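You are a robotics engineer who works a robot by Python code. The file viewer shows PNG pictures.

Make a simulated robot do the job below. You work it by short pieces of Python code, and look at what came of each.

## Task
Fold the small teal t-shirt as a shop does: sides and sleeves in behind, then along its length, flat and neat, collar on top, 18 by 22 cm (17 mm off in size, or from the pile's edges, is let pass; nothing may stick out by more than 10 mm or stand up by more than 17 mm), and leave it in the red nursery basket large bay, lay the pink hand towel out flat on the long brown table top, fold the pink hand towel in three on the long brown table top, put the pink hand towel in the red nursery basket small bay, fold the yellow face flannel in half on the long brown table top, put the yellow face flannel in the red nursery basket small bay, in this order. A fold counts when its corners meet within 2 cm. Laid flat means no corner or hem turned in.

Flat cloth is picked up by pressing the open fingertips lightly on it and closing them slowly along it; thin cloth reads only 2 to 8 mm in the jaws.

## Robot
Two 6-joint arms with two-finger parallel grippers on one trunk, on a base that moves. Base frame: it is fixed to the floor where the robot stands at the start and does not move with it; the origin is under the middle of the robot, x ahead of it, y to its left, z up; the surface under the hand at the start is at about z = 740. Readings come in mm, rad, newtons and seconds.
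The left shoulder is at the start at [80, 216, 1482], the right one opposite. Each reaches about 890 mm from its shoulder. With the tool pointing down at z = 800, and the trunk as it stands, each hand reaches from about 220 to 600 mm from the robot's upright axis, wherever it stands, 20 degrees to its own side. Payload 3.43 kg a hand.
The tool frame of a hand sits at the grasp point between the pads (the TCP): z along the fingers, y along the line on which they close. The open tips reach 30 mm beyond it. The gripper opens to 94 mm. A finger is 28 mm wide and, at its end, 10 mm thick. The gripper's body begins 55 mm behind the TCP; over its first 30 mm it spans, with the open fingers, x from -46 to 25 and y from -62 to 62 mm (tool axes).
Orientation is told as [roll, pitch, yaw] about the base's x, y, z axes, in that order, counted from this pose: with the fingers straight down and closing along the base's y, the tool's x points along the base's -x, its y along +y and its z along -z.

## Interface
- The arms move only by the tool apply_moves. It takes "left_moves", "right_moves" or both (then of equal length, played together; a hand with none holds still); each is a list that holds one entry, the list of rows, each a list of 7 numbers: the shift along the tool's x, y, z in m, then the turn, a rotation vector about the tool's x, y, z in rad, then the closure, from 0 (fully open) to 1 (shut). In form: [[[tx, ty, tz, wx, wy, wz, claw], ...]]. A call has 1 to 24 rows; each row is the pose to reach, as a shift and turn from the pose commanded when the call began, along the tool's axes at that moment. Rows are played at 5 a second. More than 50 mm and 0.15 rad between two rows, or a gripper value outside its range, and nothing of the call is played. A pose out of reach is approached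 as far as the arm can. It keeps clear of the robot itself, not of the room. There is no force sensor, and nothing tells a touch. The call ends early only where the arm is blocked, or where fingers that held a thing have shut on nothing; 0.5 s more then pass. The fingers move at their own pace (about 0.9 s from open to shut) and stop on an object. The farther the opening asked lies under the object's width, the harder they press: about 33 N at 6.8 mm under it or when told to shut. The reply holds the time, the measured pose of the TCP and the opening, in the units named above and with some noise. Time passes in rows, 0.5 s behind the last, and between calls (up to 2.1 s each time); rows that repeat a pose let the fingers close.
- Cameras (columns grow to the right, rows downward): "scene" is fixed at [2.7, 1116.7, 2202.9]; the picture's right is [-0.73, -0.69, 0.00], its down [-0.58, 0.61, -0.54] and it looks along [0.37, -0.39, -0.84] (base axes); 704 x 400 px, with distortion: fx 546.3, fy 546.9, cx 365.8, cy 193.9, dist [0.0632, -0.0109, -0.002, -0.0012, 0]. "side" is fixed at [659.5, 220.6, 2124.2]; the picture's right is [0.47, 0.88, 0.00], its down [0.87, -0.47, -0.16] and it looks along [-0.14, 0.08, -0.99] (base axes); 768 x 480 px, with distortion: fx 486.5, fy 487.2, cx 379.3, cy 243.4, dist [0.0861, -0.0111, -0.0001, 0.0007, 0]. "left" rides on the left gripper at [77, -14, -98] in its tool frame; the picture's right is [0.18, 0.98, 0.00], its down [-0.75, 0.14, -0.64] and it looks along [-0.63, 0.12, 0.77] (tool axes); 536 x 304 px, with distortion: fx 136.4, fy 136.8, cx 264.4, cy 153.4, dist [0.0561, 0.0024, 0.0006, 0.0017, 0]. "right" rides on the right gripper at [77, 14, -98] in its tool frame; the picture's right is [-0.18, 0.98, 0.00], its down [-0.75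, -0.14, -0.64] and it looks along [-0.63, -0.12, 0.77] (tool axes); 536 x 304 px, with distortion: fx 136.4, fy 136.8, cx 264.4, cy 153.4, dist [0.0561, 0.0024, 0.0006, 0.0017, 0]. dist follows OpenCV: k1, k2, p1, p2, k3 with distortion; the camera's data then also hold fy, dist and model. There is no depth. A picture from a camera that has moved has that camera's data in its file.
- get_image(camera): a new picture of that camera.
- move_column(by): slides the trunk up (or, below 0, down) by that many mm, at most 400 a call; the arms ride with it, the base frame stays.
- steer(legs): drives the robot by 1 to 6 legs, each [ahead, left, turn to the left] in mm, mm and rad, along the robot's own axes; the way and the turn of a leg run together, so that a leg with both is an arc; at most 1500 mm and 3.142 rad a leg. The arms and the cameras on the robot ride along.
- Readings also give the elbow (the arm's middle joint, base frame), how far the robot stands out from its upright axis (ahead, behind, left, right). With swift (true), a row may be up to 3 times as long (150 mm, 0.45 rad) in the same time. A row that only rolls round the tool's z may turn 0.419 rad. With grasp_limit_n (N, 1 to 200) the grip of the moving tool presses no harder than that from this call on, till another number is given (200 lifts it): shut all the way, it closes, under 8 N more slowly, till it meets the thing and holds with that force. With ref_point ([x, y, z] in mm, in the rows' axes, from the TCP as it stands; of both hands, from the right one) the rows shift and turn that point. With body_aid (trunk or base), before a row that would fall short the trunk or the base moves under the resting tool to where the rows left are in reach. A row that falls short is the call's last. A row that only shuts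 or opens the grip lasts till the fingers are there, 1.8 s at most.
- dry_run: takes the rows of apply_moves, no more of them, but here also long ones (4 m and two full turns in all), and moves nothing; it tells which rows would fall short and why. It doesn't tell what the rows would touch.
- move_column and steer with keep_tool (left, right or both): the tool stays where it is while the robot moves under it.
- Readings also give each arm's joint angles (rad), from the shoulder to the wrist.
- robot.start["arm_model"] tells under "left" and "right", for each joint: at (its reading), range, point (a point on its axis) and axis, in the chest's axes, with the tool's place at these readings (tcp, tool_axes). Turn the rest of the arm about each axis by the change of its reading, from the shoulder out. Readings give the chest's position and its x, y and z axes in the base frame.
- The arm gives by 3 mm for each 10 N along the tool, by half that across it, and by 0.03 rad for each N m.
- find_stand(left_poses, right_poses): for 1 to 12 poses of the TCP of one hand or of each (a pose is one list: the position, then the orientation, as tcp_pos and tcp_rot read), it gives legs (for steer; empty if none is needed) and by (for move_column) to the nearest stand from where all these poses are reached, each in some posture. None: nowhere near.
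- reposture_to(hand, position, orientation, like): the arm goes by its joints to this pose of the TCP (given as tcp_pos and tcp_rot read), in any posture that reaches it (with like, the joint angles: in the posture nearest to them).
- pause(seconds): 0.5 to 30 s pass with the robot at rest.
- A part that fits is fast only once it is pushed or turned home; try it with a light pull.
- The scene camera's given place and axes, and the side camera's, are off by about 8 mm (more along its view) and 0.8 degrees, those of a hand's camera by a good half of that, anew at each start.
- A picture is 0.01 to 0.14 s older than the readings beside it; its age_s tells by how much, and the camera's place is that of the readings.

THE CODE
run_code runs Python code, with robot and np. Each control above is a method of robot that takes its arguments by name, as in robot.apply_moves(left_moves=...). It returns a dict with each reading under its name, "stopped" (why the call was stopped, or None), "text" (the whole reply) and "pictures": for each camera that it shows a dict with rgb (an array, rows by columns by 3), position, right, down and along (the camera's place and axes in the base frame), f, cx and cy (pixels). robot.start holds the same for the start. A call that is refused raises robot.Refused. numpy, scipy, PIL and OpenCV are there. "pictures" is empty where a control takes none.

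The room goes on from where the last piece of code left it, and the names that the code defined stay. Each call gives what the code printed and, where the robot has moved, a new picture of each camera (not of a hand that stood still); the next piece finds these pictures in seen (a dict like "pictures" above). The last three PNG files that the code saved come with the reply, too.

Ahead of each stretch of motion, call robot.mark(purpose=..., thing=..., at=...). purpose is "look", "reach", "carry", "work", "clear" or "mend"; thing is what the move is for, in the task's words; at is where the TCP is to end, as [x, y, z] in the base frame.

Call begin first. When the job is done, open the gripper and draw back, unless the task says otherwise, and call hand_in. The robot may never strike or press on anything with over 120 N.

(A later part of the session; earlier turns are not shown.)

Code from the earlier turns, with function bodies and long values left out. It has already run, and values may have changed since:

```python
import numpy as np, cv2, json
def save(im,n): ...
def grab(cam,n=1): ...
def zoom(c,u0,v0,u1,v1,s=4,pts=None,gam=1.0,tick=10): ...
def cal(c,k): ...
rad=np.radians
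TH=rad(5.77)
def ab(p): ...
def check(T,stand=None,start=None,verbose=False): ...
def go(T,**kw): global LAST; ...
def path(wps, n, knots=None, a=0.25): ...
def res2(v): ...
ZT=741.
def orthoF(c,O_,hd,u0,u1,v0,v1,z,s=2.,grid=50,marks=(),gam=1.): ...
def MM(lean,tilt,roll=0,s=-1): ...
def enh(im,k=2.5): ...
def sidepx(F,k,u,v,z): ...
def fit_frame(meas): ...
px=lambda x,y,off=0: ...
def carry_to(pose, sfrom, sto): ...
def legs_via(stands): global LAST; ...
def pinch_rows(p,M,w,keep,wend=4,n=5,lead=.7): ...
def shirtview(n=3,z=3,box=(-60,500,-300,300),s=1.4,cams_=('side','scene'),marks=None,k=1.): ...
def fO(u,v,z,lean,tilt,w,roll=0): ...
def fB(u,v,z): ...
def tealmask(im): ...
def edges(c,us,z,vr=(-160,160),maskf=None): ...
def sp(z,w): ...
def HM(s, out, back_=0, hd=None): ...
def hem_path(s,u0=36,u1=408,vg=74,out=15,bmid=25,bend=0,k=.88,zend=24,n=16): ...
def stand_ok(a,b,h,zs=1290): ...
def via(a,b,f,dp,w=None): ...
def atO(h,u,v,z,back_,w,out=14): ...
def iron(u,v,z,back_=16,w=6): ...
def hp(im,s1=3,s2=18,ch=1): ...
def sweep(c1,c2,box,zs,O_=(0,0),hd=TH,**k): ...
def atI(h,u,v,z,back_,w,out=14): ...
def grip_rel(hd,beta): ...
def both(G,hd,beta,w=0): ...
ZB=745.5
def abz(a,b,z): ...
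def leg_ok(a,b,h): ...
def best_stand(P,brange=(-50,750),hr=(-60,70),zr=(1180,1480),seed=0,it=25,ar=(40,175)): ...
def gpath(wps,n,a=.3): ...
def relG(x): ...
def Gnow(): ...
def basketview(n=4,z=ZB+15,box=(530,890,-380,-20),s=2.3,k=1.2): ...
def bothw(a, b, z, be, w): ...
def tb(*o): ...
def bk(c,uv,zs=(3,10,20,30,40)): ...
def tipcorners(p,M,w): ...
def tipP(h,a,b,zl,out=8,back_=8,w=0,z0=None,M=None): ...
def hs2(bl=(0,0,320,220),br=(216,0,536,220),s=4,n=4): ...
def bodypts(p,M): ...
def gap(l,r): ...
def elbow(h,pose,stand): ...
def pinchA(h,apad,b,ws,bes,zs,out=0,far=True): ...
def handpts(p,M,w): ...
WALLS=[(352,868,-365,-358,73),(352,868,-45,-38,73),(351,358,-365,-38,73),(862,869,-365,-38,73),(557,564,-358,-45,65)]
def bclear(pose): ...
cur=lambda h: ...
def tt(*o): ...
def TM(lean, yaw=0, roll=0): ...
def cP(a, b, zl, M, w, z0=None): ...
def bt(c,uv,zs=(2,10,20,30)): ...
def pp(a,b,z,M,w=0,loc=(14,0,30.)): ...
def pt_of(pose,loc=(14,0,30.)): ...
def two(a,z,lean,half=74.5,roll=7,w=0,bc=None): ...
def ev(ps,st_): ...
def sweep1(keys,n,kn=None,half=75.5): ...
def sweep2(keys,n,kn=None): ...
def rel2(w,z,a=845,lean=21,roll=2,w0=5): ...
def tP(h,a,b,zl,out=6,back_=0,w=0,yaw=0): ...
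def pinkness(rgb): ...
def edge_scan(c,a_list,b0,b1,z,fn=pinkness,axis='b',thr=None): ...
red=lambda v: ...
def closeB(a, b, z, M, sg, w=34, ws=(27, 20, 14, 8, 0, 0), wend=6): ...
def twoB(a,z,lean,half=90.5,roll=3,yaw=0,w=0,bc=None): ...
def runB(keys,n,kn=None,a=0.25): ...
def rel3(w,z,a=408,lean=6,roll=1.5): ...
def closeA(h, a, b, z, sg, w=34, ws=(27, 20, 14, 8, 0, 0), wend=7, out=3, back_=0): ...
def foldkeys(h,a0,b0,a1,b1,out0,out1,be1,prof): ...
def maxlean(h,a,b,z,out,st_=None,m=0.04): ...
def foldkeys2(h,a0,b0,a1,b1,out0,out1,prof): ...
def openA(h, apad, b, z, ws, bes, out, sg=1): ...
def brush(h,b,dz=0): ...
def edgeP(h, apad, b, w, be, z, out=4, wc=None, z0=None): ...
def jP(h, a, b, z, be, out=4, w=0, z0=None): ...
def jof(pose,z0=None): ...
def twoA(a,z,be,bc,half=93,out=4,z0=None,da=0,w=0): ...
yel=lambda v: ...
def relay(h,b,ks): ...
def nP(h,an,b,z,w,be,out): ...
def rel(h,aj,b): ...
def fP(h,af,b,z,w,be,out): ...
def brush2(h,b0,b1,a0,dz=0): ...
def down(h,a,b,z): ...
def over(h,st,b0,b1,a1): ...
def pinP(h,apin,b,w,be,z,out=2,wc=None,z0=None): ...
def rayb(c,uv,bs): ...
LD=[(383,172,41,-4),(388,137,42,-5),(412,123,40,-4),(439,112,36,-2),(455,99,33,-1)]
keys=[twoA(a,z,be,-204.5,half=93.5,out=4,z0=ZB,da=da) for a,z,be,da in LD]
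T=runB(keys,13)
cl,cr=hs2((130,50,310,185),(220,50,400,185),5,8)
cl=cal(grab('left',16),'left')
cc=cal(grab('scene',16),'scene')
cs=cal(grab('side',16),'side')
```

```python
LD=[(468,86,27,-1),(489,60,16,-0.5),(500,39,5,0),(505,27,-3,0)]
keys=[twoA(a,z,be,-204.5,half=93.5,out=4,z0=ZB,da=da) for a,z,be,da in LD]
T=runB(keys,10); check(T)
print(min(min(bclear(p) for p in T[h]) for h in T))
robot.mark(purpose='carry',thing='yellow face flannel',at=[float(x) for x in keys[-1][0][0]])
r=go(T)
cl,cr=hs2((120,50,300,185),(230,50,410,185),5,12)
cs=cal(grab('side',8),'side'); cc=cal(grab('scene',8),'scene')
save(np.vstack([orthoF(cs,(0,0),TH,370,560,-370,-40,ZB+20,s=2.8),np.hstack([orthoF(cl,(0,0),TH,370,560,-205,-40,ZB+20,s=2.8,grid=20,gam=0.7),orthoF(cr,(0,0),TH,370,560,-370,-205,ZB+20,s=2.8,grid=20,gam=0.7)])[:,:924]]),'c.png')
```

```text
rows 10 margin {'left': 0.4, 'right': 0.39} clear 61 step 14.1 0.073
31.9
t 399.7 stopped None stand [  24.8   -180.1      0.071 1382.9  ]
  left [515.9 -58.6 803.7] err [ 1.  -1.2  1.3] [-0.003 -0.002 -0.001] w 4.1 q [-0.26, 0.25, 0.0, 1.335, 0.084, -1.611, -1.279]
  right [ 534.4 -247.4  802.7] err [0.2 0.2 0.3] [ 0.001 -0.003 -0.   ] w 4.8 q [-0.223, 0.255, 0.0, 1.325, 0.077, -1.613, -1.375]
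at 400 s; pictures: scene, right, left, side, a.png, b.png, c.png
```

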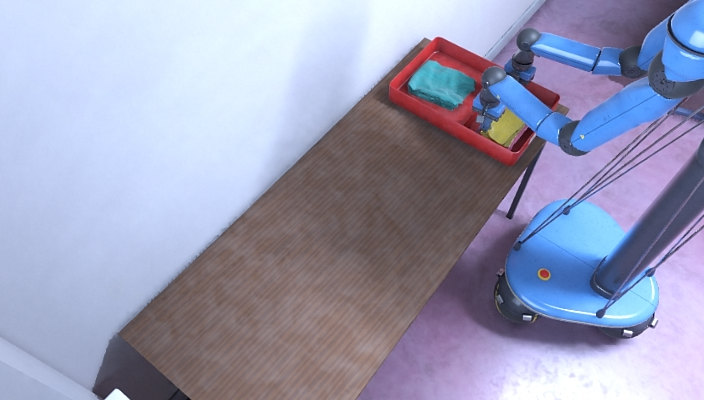

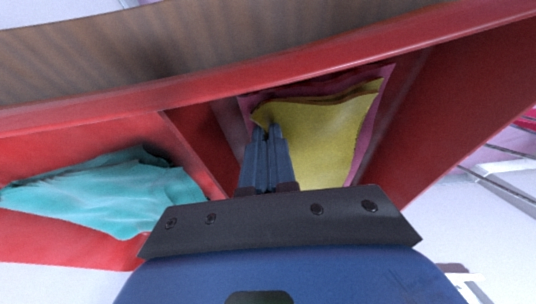

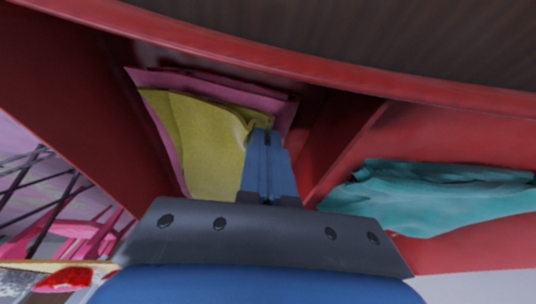

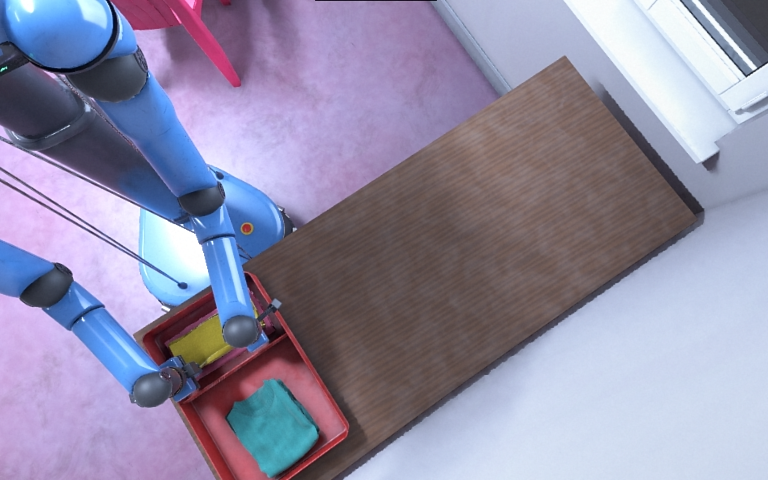

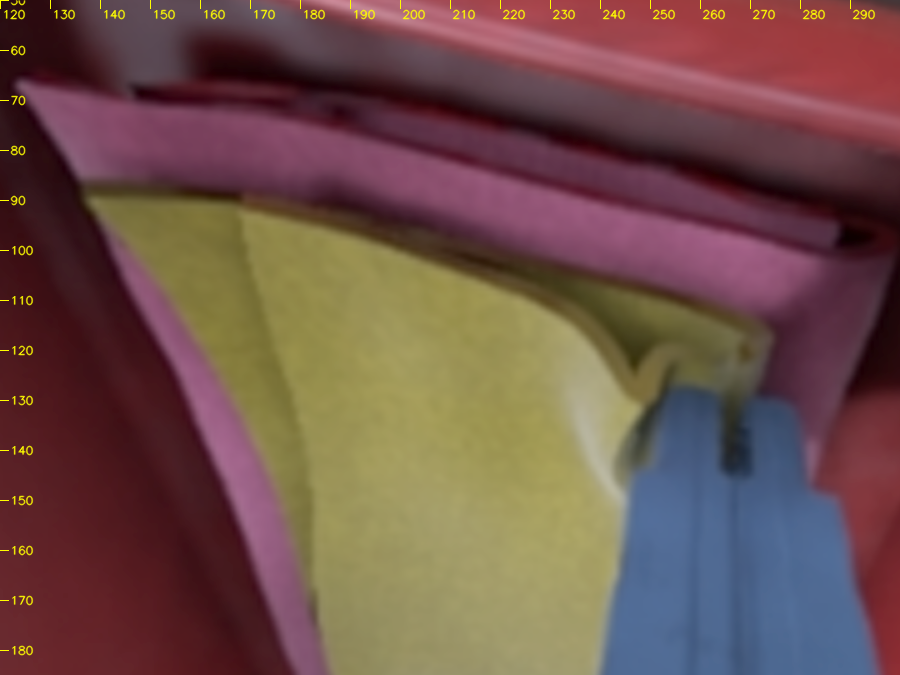

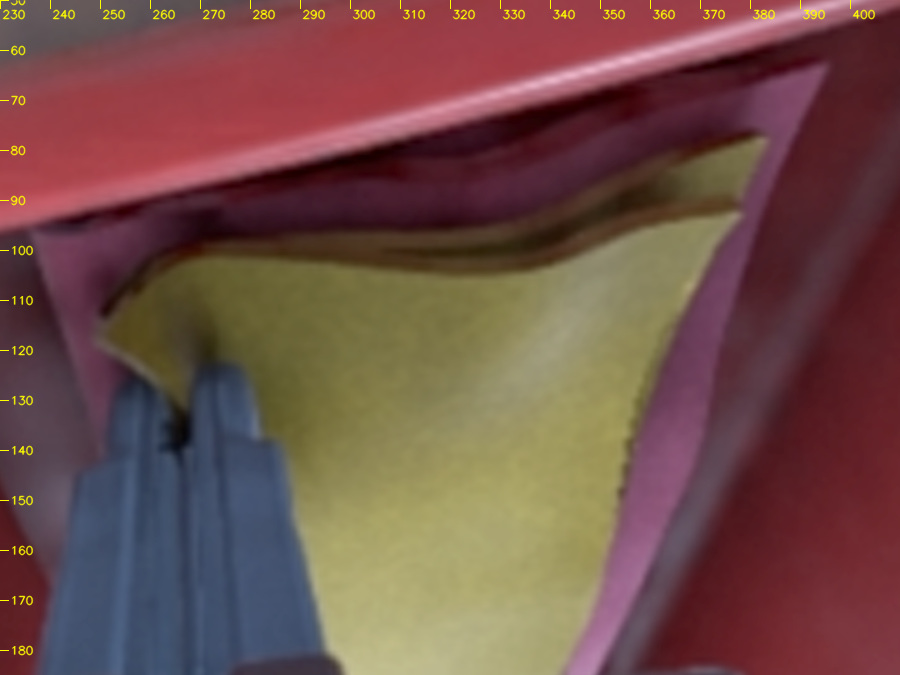

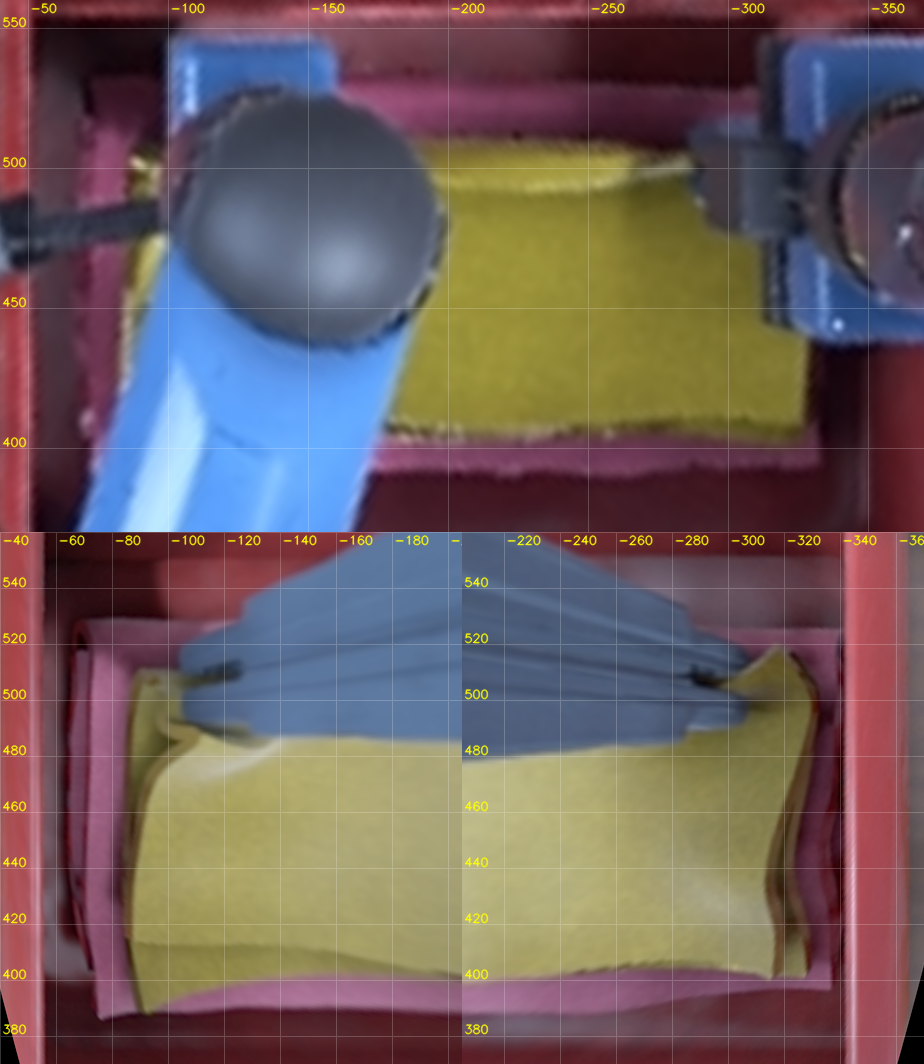

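```python
def bP(h,an,b,z,w,be,out=4,wc=None):
    # near pad at an, z = mid-tip height over the basket floor
    p=jP(h,an+w/2*np.cos(rad(be)),b,z,be,out,w if wc is None else wc,ZB); return p
bl,br=-111,-298
cL,cR=cur('left'),cur('right')
TL=[(cL[0],cL[1],11),bP('left',500,bl,27.5,18,-3),bP('left',500,bl,30,24,-3),bP('left',499,bl,38,28,-2),bP('left',494,bl,48,34,-1),bP('left',482,bl+1,55,42,0),bP('left',470,bl+2,57,48,0)]
TR=[(cR[0],cR[1],11),bP('right',500,br,27.5,18,-3),bP('right',501,br,30,24,-3),bP('right',504,br,37,26,-2),bP('right',505,br,47,28,-1),bP('right',502,br,56,30,0),bP('right',499,br,60,30,0)]
T={'left':TL,'right':TR}; check(T); print(min(min(bclear(p) for p in T[h]) for h in T))
robot.mark(purpose='clear',thing='yellow face flannel',at=[float(x) for x in TL[-1][0]])
r=go(T)
cl,cr=hs2((150,50,330,185),(220,50,400,185),5,12)
cs=cal(grab('side',8),'side'); cc=cal(grab('scene',8),'scene')
def bayview(z=22): save(np.vstack([orthoF(cs,(0,0),TH,370,560,-370,-40,ZB+z,s=2.8),np.hstack([orthoF(cl,(0,0),TH,370,560,-205,-40,ZB+z,s=2.8,grid=20,gam=0.7),orthoF(cr,(0,0),TH,370,560,-370,-205,ZB+z,s=2.8,grid=20,gam=0.7)])[:,:924]]),'c.png')
bayview()
```

```text
rows 7 margin {'left': 0.33, 'right': 0.33} clear 61 step 11.1 0.017
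5.7
t 406.6 stopped None stand [  24.6   -180.2      0.071 1382.9  ]
  left [502.6 -57.6 832.2] err [ 0.4 -0.9 -0.2] [-0.002 -0.    -0.001] w 48.1 q [-0.271, 0.18, 0.0, 1.52, 0.068, -1.677, -1.264]
  right [ 541.2 -247.3  835.4] err [-0.4 -0.4 -0. ] [-0.002 -0.     0.   ] w 30.9 q [-0.223, 0.241, 0.0, 1.447, 0.068, -1.674, -1.37]
at 407 s; pictures: scene, right, left, side, a.png, b.png, c.png
```

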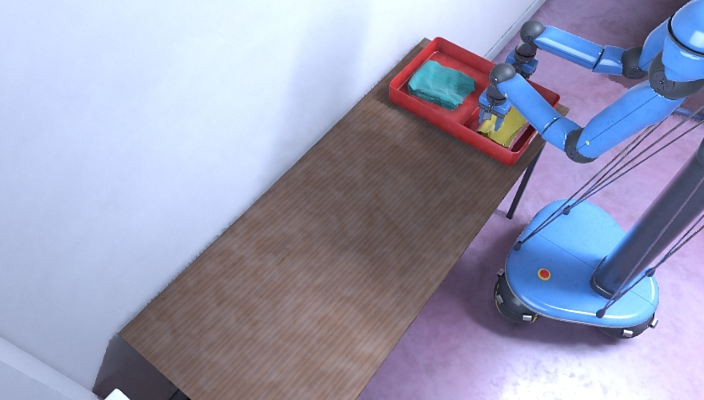

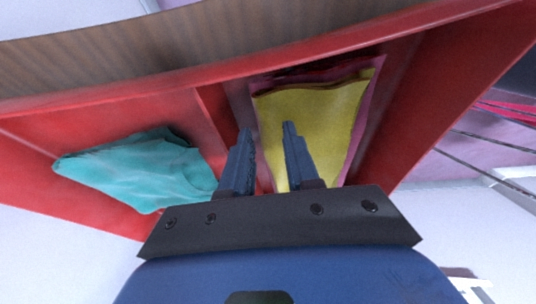

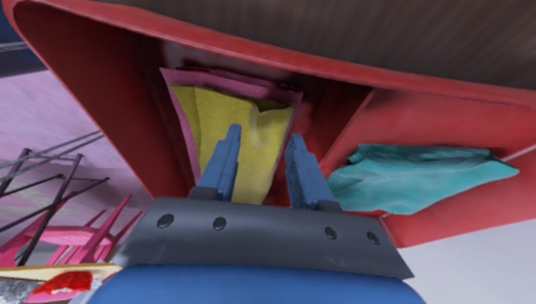

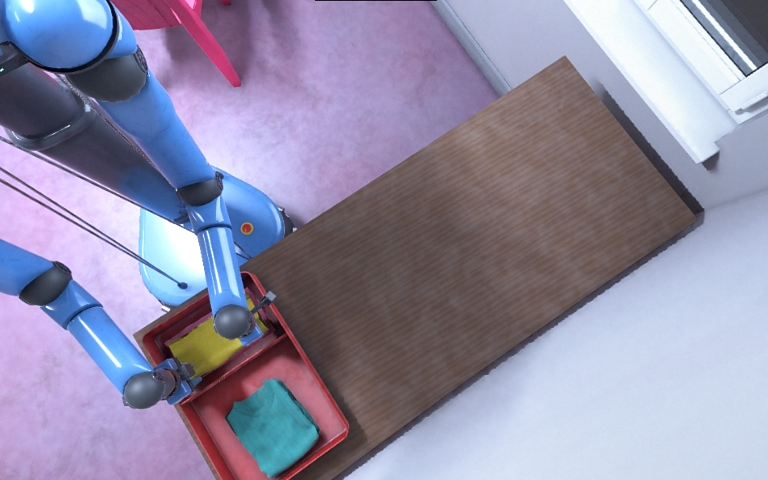

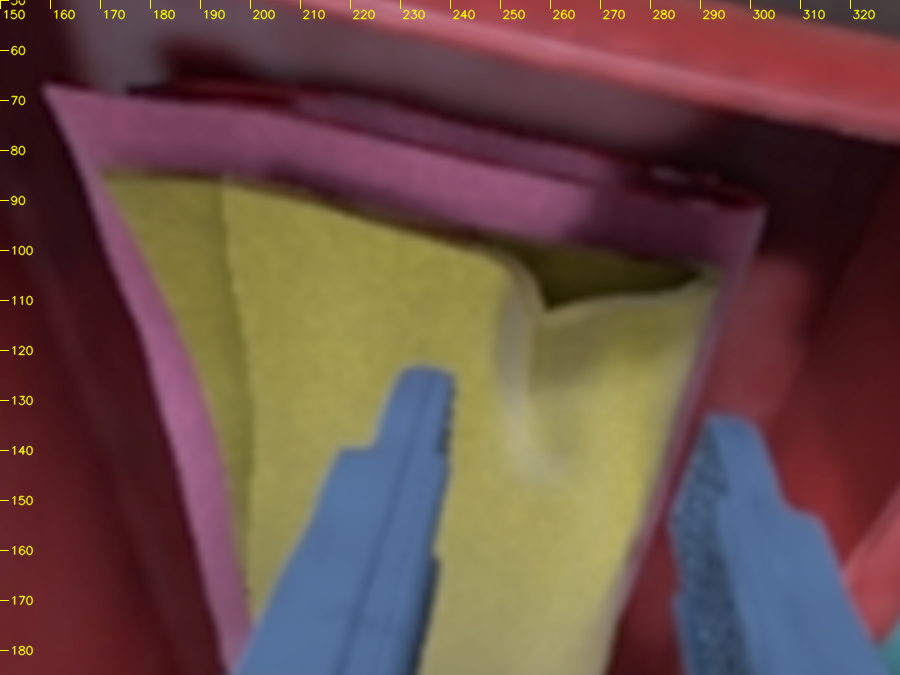

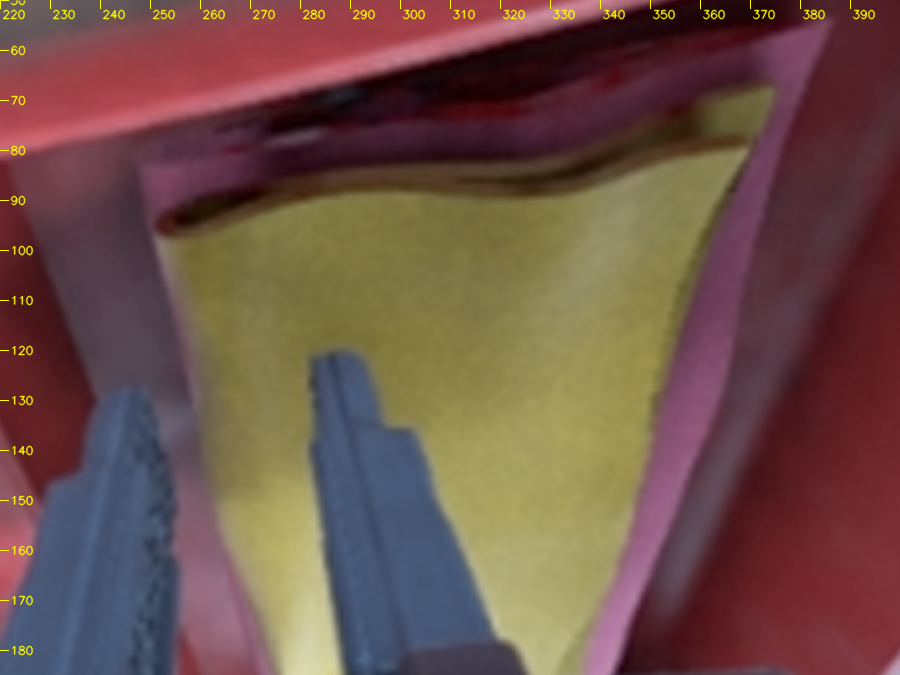

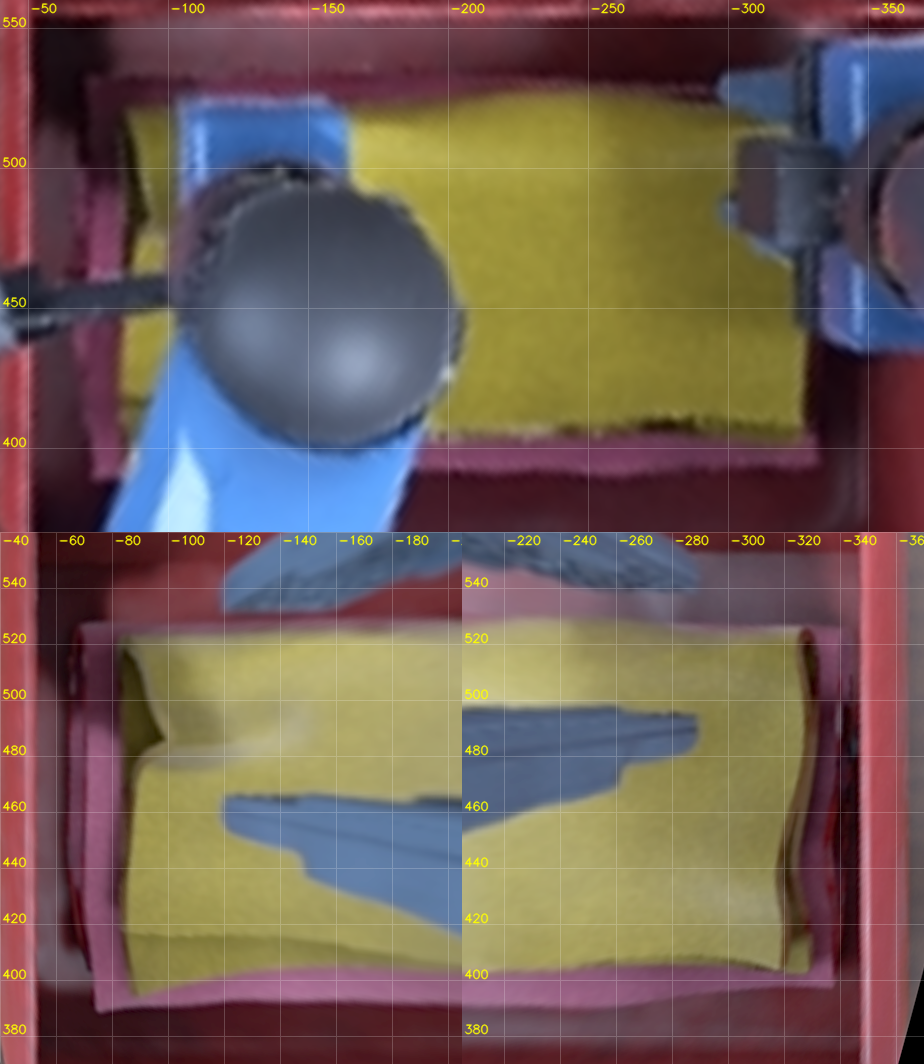

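```python
def sP(af,b,z,w,be=0,out=3): return tipP('left',af-w/2*np.cos(rad(be)),b,z,out=out,back_=be,w=w,z0=ZB)
K=[sP(510,-105,42,48),sP(507,-104,24,48),sP(507,-104,13.0,48)]
T={'left':path([cur('left')]+K,7)}
check({'left':T['left'],'right':[cur('right')]*7}); print([bclear(p) for p in T['left']], bclear(sP(507,-104,13,68)))
```

```text
rows 7 margin {'left': 0.33, 'right': 0.33} clear 66 step 7.7 0.008
[24.7, 27.3, 29.6, 31.2, 32.0, 32.0, 32.0] 32.0
at 407 s; pictures: none, as the robot has not moved
```

```python
robot.mark(purpose='mend',thing='yellow face flannel',at=[float(x) for x in K[-1][0]])
r=go(T)
cl=cal(grab('left',12),'left'); save(zoom(cl,130,50,320,185,5,gam=0.7),'a.png')
save(orthoF(cl,(0,0),TH,370,550,-205,-40,ZB+17,s=4,grid=20,gam=0.7),'b.png')
```

```text
t 408.2 stopped None stand [  23.5   -180.2      0.071 1383.1  ]
  left [491.1 -54.  791.8] err [ 0.2 -0.6  2.6] [ 0.002 -0.002 -0.003] w 47.9 q [-0.278, 0.155, 0.0, 1.424, 0.049, -1.562, -1.265]
  right [ 540.6 -247.3  835.9] err [-1.  -0.4  0.5] [-0.002 -0.     0.   ] w 30.9 q [-0.223, 0.241, 0.0, 1.447, 0.068, -1.674, -1.37]
at 408 s; pictures: scene, left, side, a.png, b.png
```

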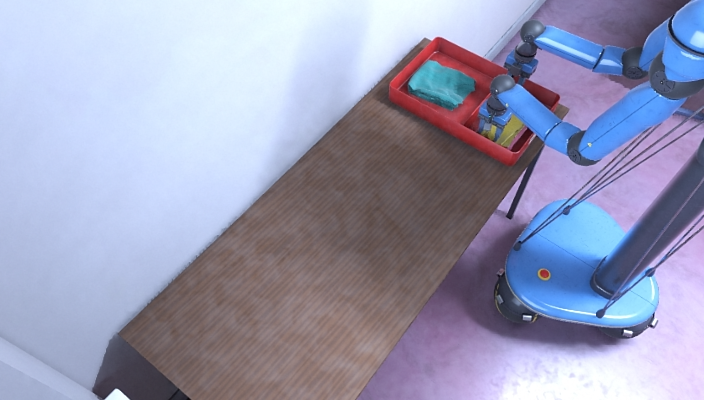

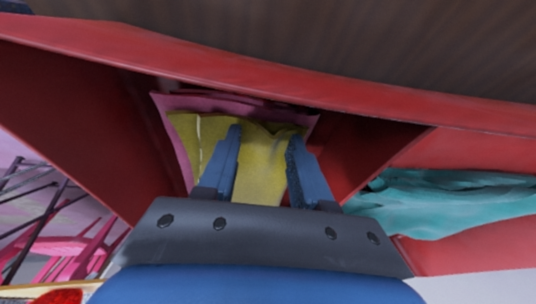

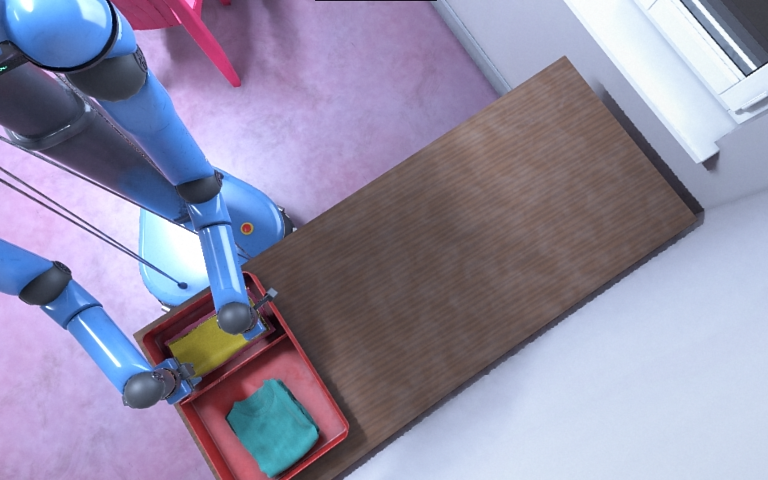

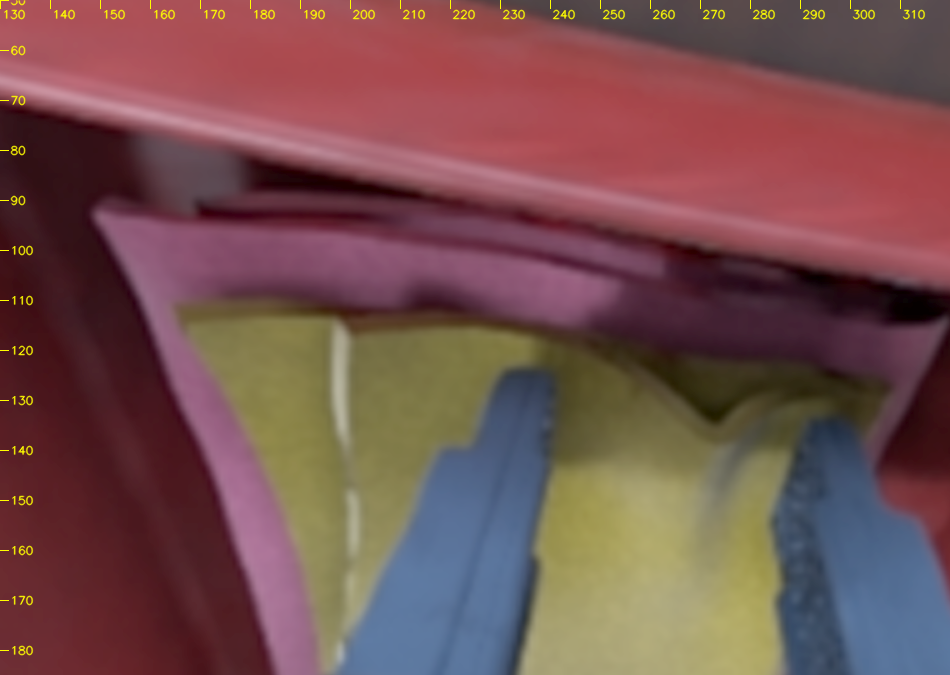

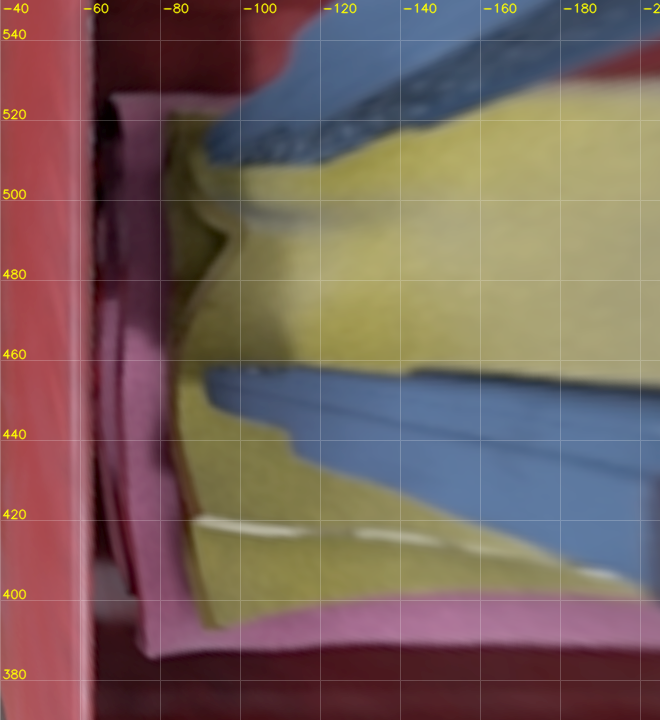

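```python
T={'left':[sP(507,-104,13.8,w) for w in (53,58,62,66,66)]}
robot.mark(purpose='mend',thing='yellow face flannel',at=[float(x) for x in T['left'][-1][0]])
r=go(T)
cl=cal(grab('left',12),'left'); save(zoom(cl,130,50,320,185,5,gam=0.7),'a.png')
save(orthoF(cl,(0,0),TH,370,550,-205,-40,ZB+17,s=4,grid=20,gam=0.7),'b.png')
```

```text
t 409.3 stopped None stand [  24.1   -180.3      0.071 1382.9  ]
  left [483.3 -55.3 792.2] err [ 1.4 -1.   2.2] [ 0.002 -0.002 -0.003] w 65.3 q [-0.284, 0.133, 0.0, 1.456, 0.047, -1.571, -1.258]
  right [ 541.  -247.4  835.6] err [-0.6 -0.5  0.2] [-0.002 -0.     0.   ] w 30.9 q [-0.223, 0.241, 0.0, 1.447, 0.068, -1.674, -1.37]
at 409 s; pictures: scene, left, side, a.png, b.png
```

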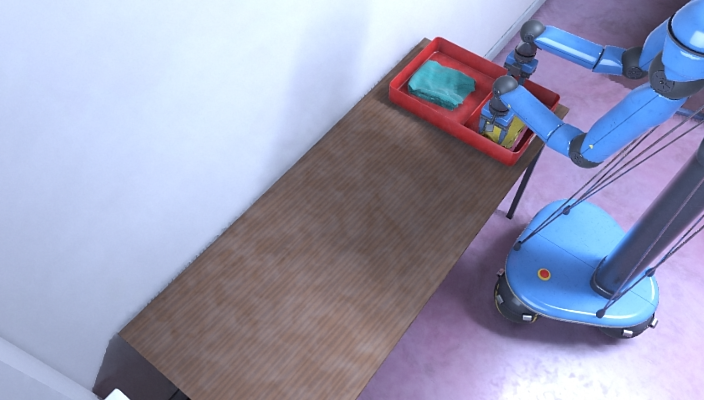

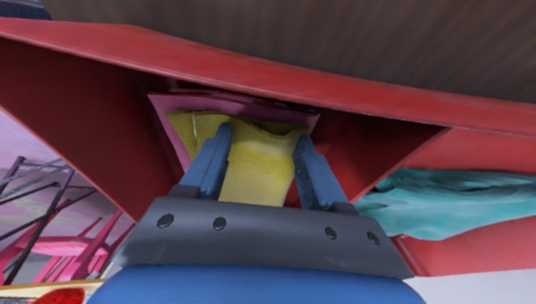

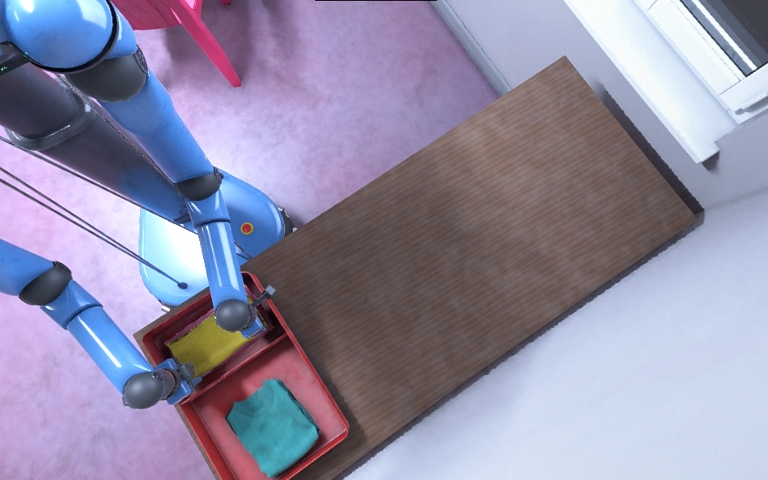

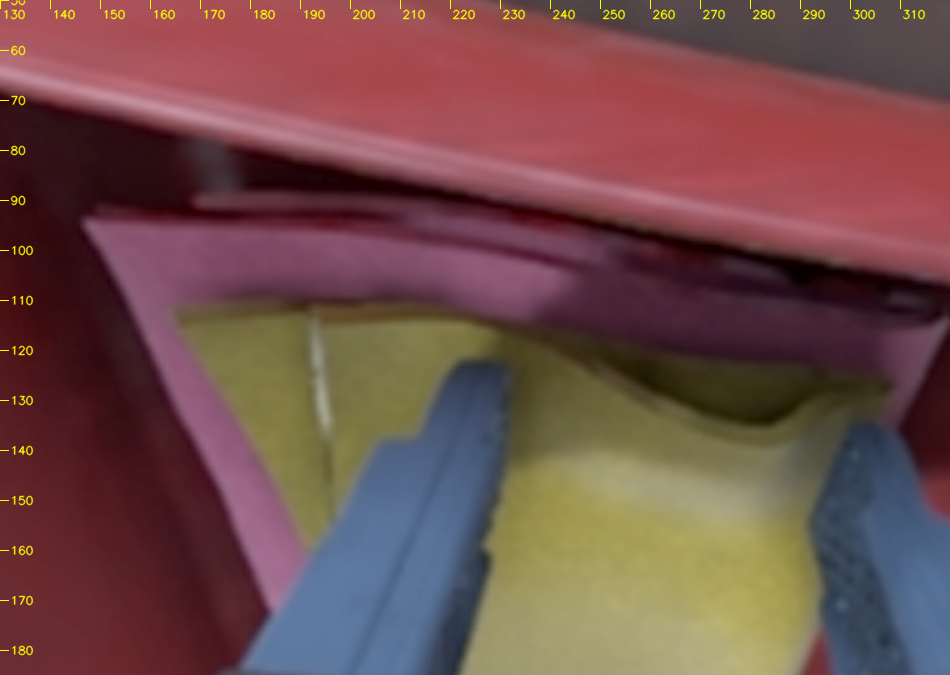

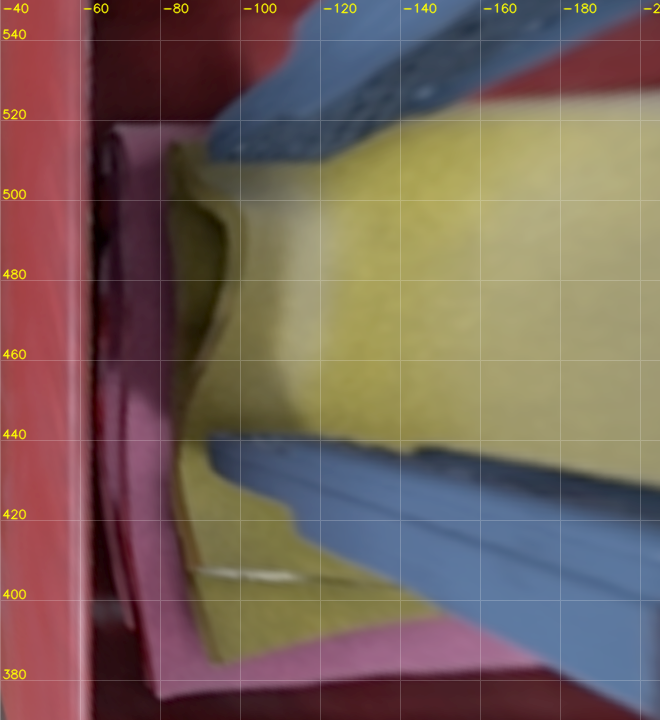

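```python
k1=[sP(510,-104,19,65,-4),sP(511,-102,22,65,-9,2)]
k2=[sP(495,-101,21.5,62,-10,2),sP(470,-101,21.5,54,-10,2),sP(448,-101,23,46,-10,2),sP(432,-101,27,42,-8,2),sP(428,-102,40,40,-4,3),sP(432,-104,56,40,0,4)]
T={'left':k1+path([k1[-1]]+k2,13)}
check({'left':T['left'],'right':[cur('right')]*15}); print([bclear(p) for p in T['left']])
```

```text
rows 15 margin {'left': 0.23, 'right': 0.33} clear 71 step 11.7 0.089
[25.8, 21.1, 25.5, 33.3, 39.4, 39.2, 38.6, 30.6, 20.4, 15.8, 13.8, 13.5, 14.1, 15.1, 16.3]
at 409 s; pictures: none, as the robot has not moved
```

```python
robot.mark(purpose='mend',thing='yellow face flannel',at=[float(x) for x in T['left'][-1][0]])
r=go(T)
cl,cr=hs2((190,50,380,185),(220,50,400,185),5,12)
cs=cal(grab('side',8),'side'); cc=cal(grab('scene',8),'scene')
save(np.vstack([orthoF(cs,(0,0),TH,355,560,-370,-40,ZB+22,s=2.8),np.hstack([orthoF(cl,(0,0),TH,355,560,-205,-40,ZB+22,s=2.8,grid=20,gam=0.7),orthoF(cr,(0,0),TH,355,560,-370,-205,ZB+22,s=2.8,grid=20,gam=0.7)])[:,:924]]),'c.png')
```

```text
t 412.6 stopped None stand [  24.3   -180.       0.071 1382.9  ]
  left [420.6 -60.5 832.9] err [ 0.4 -0.5  0.5] [ 0.001  0.004 -0.001] w 38.8 q [-0.328, -0.038, 0.0, 1.782, 0.066, -1.723, -1.204]
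  right [ 541.1 -247.3  835.5] err [-0.5 -0.4  0.1] [-0.002 -0.     0.   ] w 30.9 q [-0.223, 0.241, 0.0, 1.447, 0.068, -1.674, -1.37]
at 413 s; pictures: scene, left, side, a.png, b.png, c.png
```

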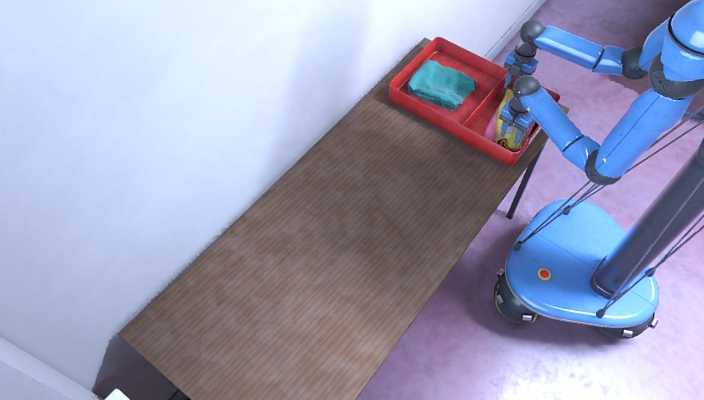

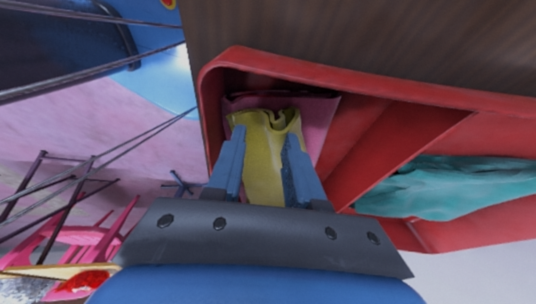

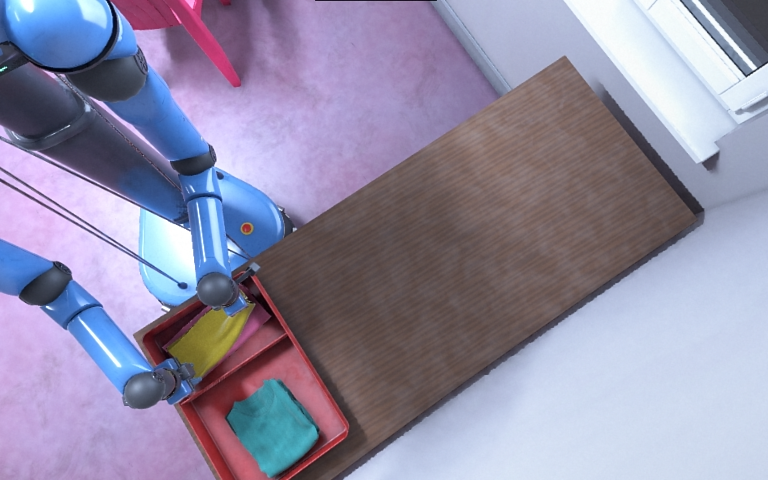

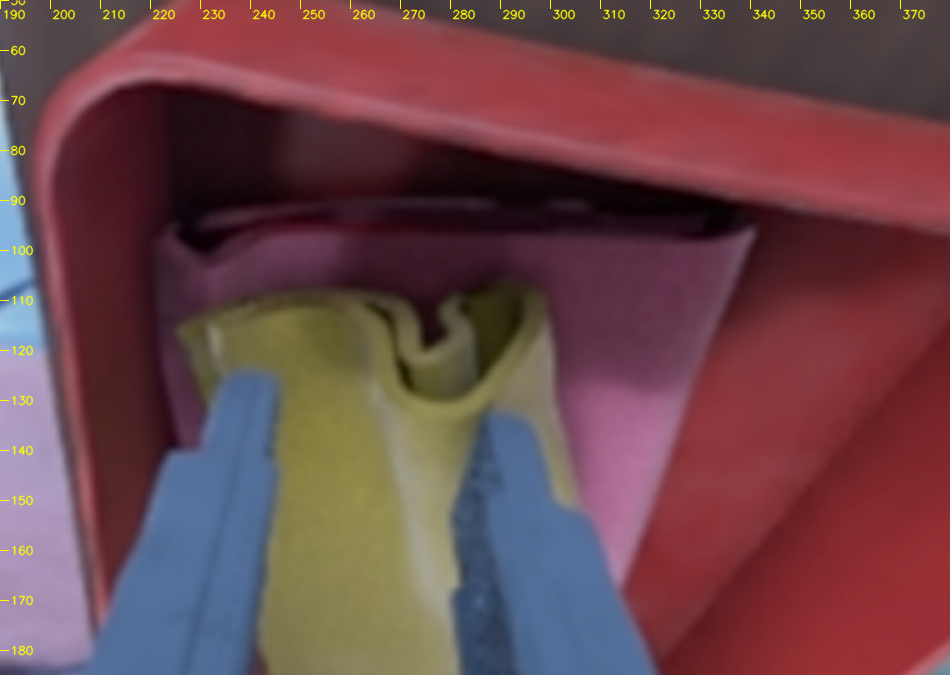

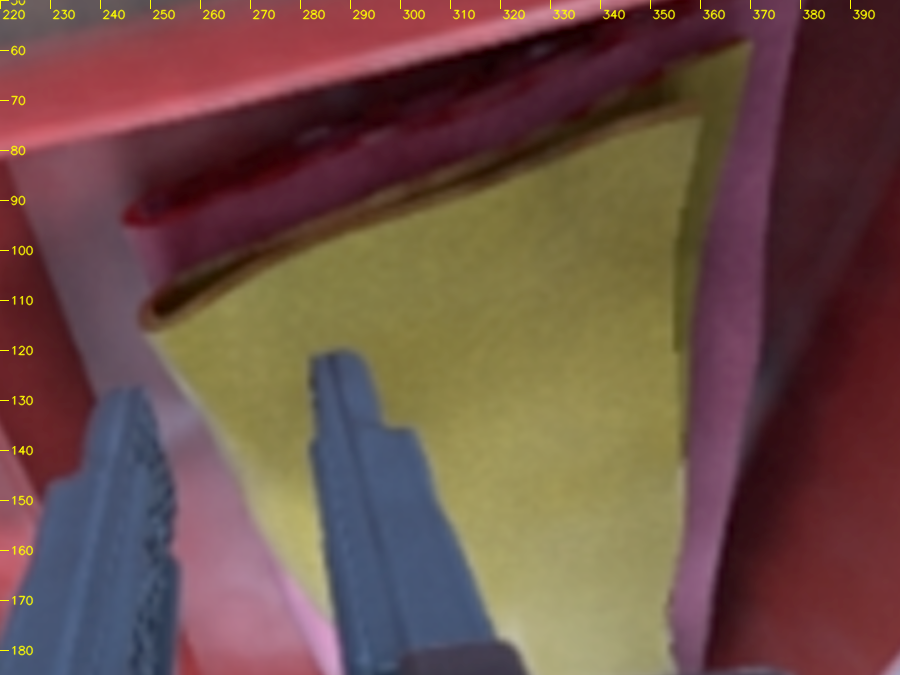

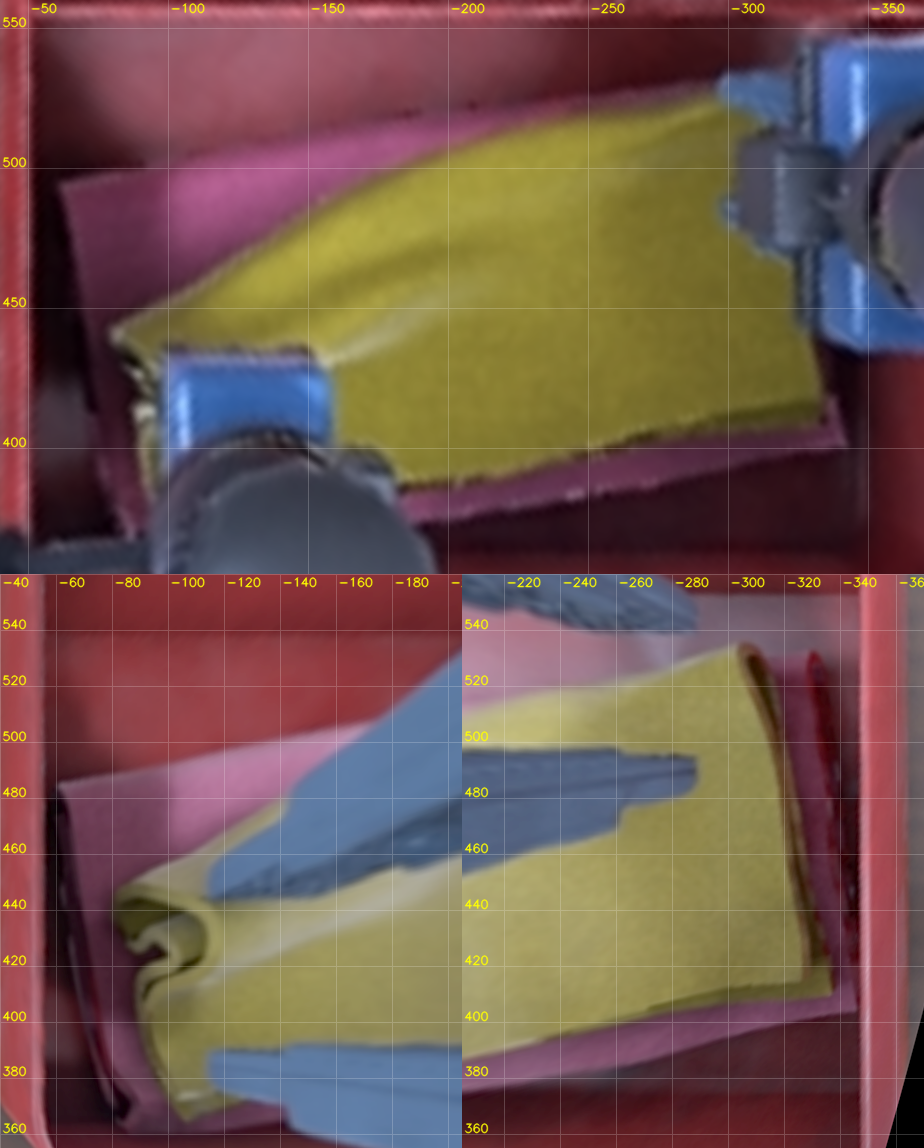

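```python
cl=cal(grab('left',20),'left'); cc=cal(grab('scene',20),'scene'); cs=cal(grab('side',20),'side')
save(zoom(cl,210,80,345,170,7,gam=0.6),'a.png')
save(np.hstack([zoom(cc,485,118,530,158,14,gam=0.8),zoom(cs,232,285,277,325,14,gam=0.8)]),'b.png')
print(np.ravel(ab(cl['position'])),cl['position'][2]-ZB)
print(WALLS)
```

```text
[398.236 -18.806] 171.13374804784564
[(352, 868, -365, -358, 73), (352, 868, -45, -38, 73), (351, 358, -365, -38, 73), (862, 869, -365, -38, 73), (557, 564, -358, -45, 65)]
at 413 s; pictures: a.png, b.png
```

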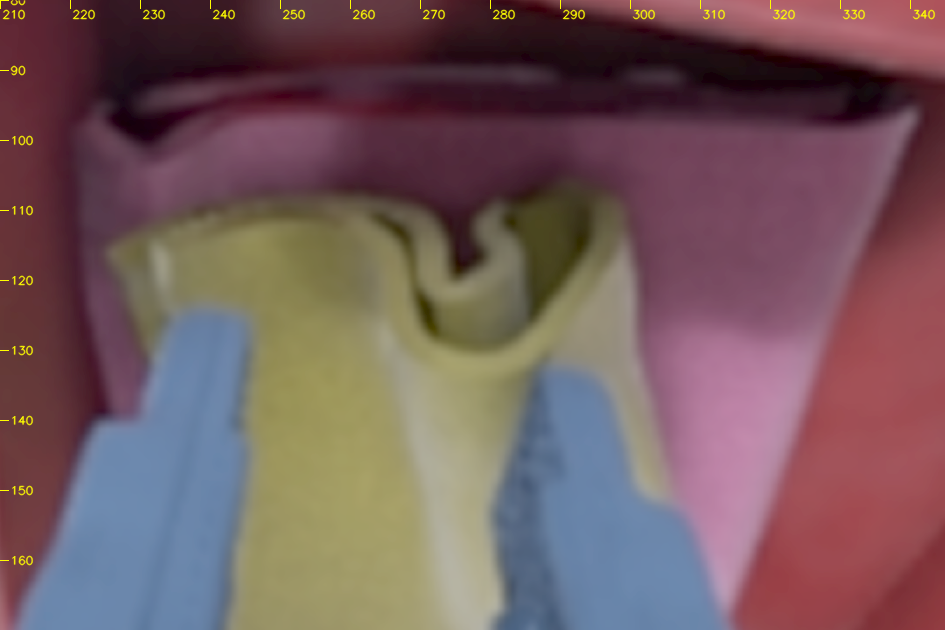

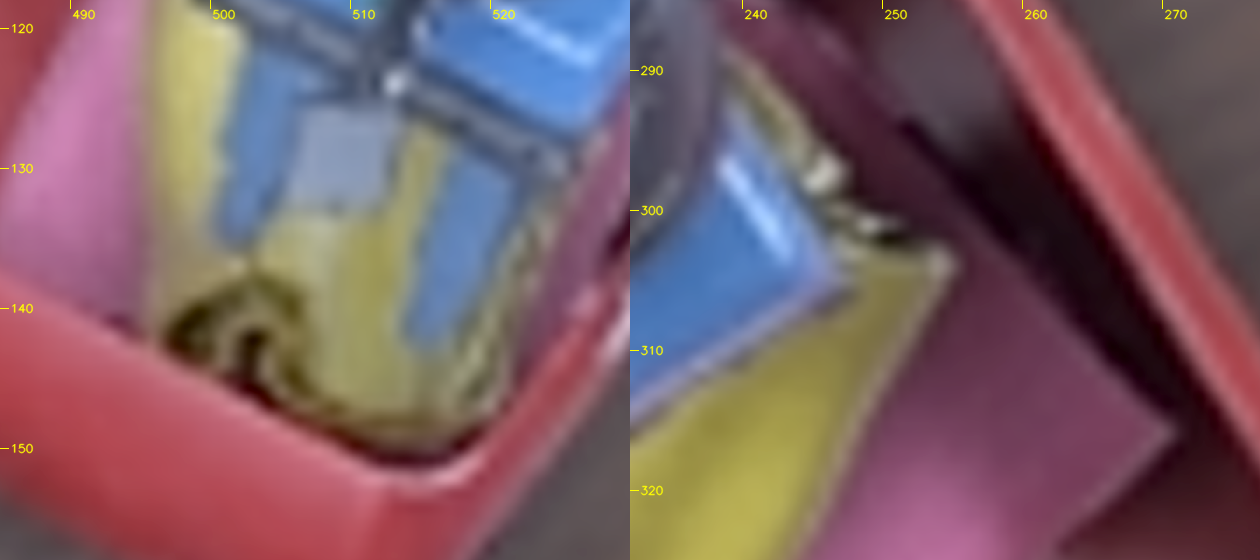

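```python
def f_(x): return np.round(x[0],1).tolist(),round(float(x[1]),1),[round(float(v),1) for v in x[2]]
print('fold end',f_(tb((cl,(297,107)),(cs,(254.5,303.8)))))
print('towel FL',f_(tb((cl,(341,96)),(cs,(270.8,315.8)))))
print('low corner',f_(tb((cl,(225.5,116)),(cc,(520.5,147)))))
print('top corner',f_(tb((cl,(232.5,115)),(cc,(518.5,147)))))
print('crest',f_(tb((cl,(278,131.5)),(cc,(504,137.5)))))
print('omega',f_(tb((cl,(275,121)),(cc,(503,140.5)))))
for uv in [(264,110),(263,130),(265,150),(270,168)]: print('foot',bk(cl,uv,(18,22,26)))
for uv in [(268,140),(273,160),(277,175)]: print('ridge',bk(cl,uv,(35,42,50)))
print('near edge side cam',edge_scan(cs,[-185,-200,-230,-260,-290,-320],365,430,ZB-ZT+22,fn=yel,axis='a'))
for uv in [(221.5,100),(224,125),(227,140)]: print('towel near',bk(cl,uv,(12,18,24)))
save(orthoF(cc,(0,0),TH,340,560,-370,-40,ZB+24,s=3,gam=0.8),'a.png')
```

```text
fold end ([442.7, -78.9], 27.0, [1.1, 0.4])
towel FL ([492.5, -63.6], 9.9, [0.6, 0.2])
low corner ([368.4, -96.3], 43.9, [2.6, 0.9])
top corner ([374.5, -95.8], 40.0, [2.6, 0.9])
crest ([428.4, -101.1], 44.6, [1.4, 0.5])
omega ([423.5, -88.9], 44.1, [2.8, 0.9])
foot [(18, ([409, -92],)), (22, ([409, -90],)), (26, ([409, -88],))]
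foot [(18, ([413, -120],)), (22, ([412, -117],)), (26, ([412, -114],))]
foot [(18, ([422, -154],)), (22, ([421, -151],)), (26, ([421, -147],))]
foot [(18, ([438, -193],)), (22, ([437, -188],)), (26, ([436, -184],))]
ridge [(35, ([420, -122],)), (42, ([419, -117],)), (50, ([418, -110],))]
ridge [(35, ([434, -156],)), (42, ([432, -149],)), (50, ([430, -141],))]
ridge [(35, ([448, -188],)), (42, ([446, -179],)), (50, ([443, -169],))]
near edge side cam [388.5, 389.0, 394.5, 402.0, 407.0, 410.0]
towel near [(12, ([359, -93],)), (18, ([360, -90],)), (24, ([362, -87],))]
towel near [(12, ([361, -126],)), (18, ([362, -122],)), (24, ([363, -118],))]
towel near [(12, ([364, -151],)), (18, ([366, -146],)), (24, ([367, -141],))]
at 413 s; pictures: a.png
```

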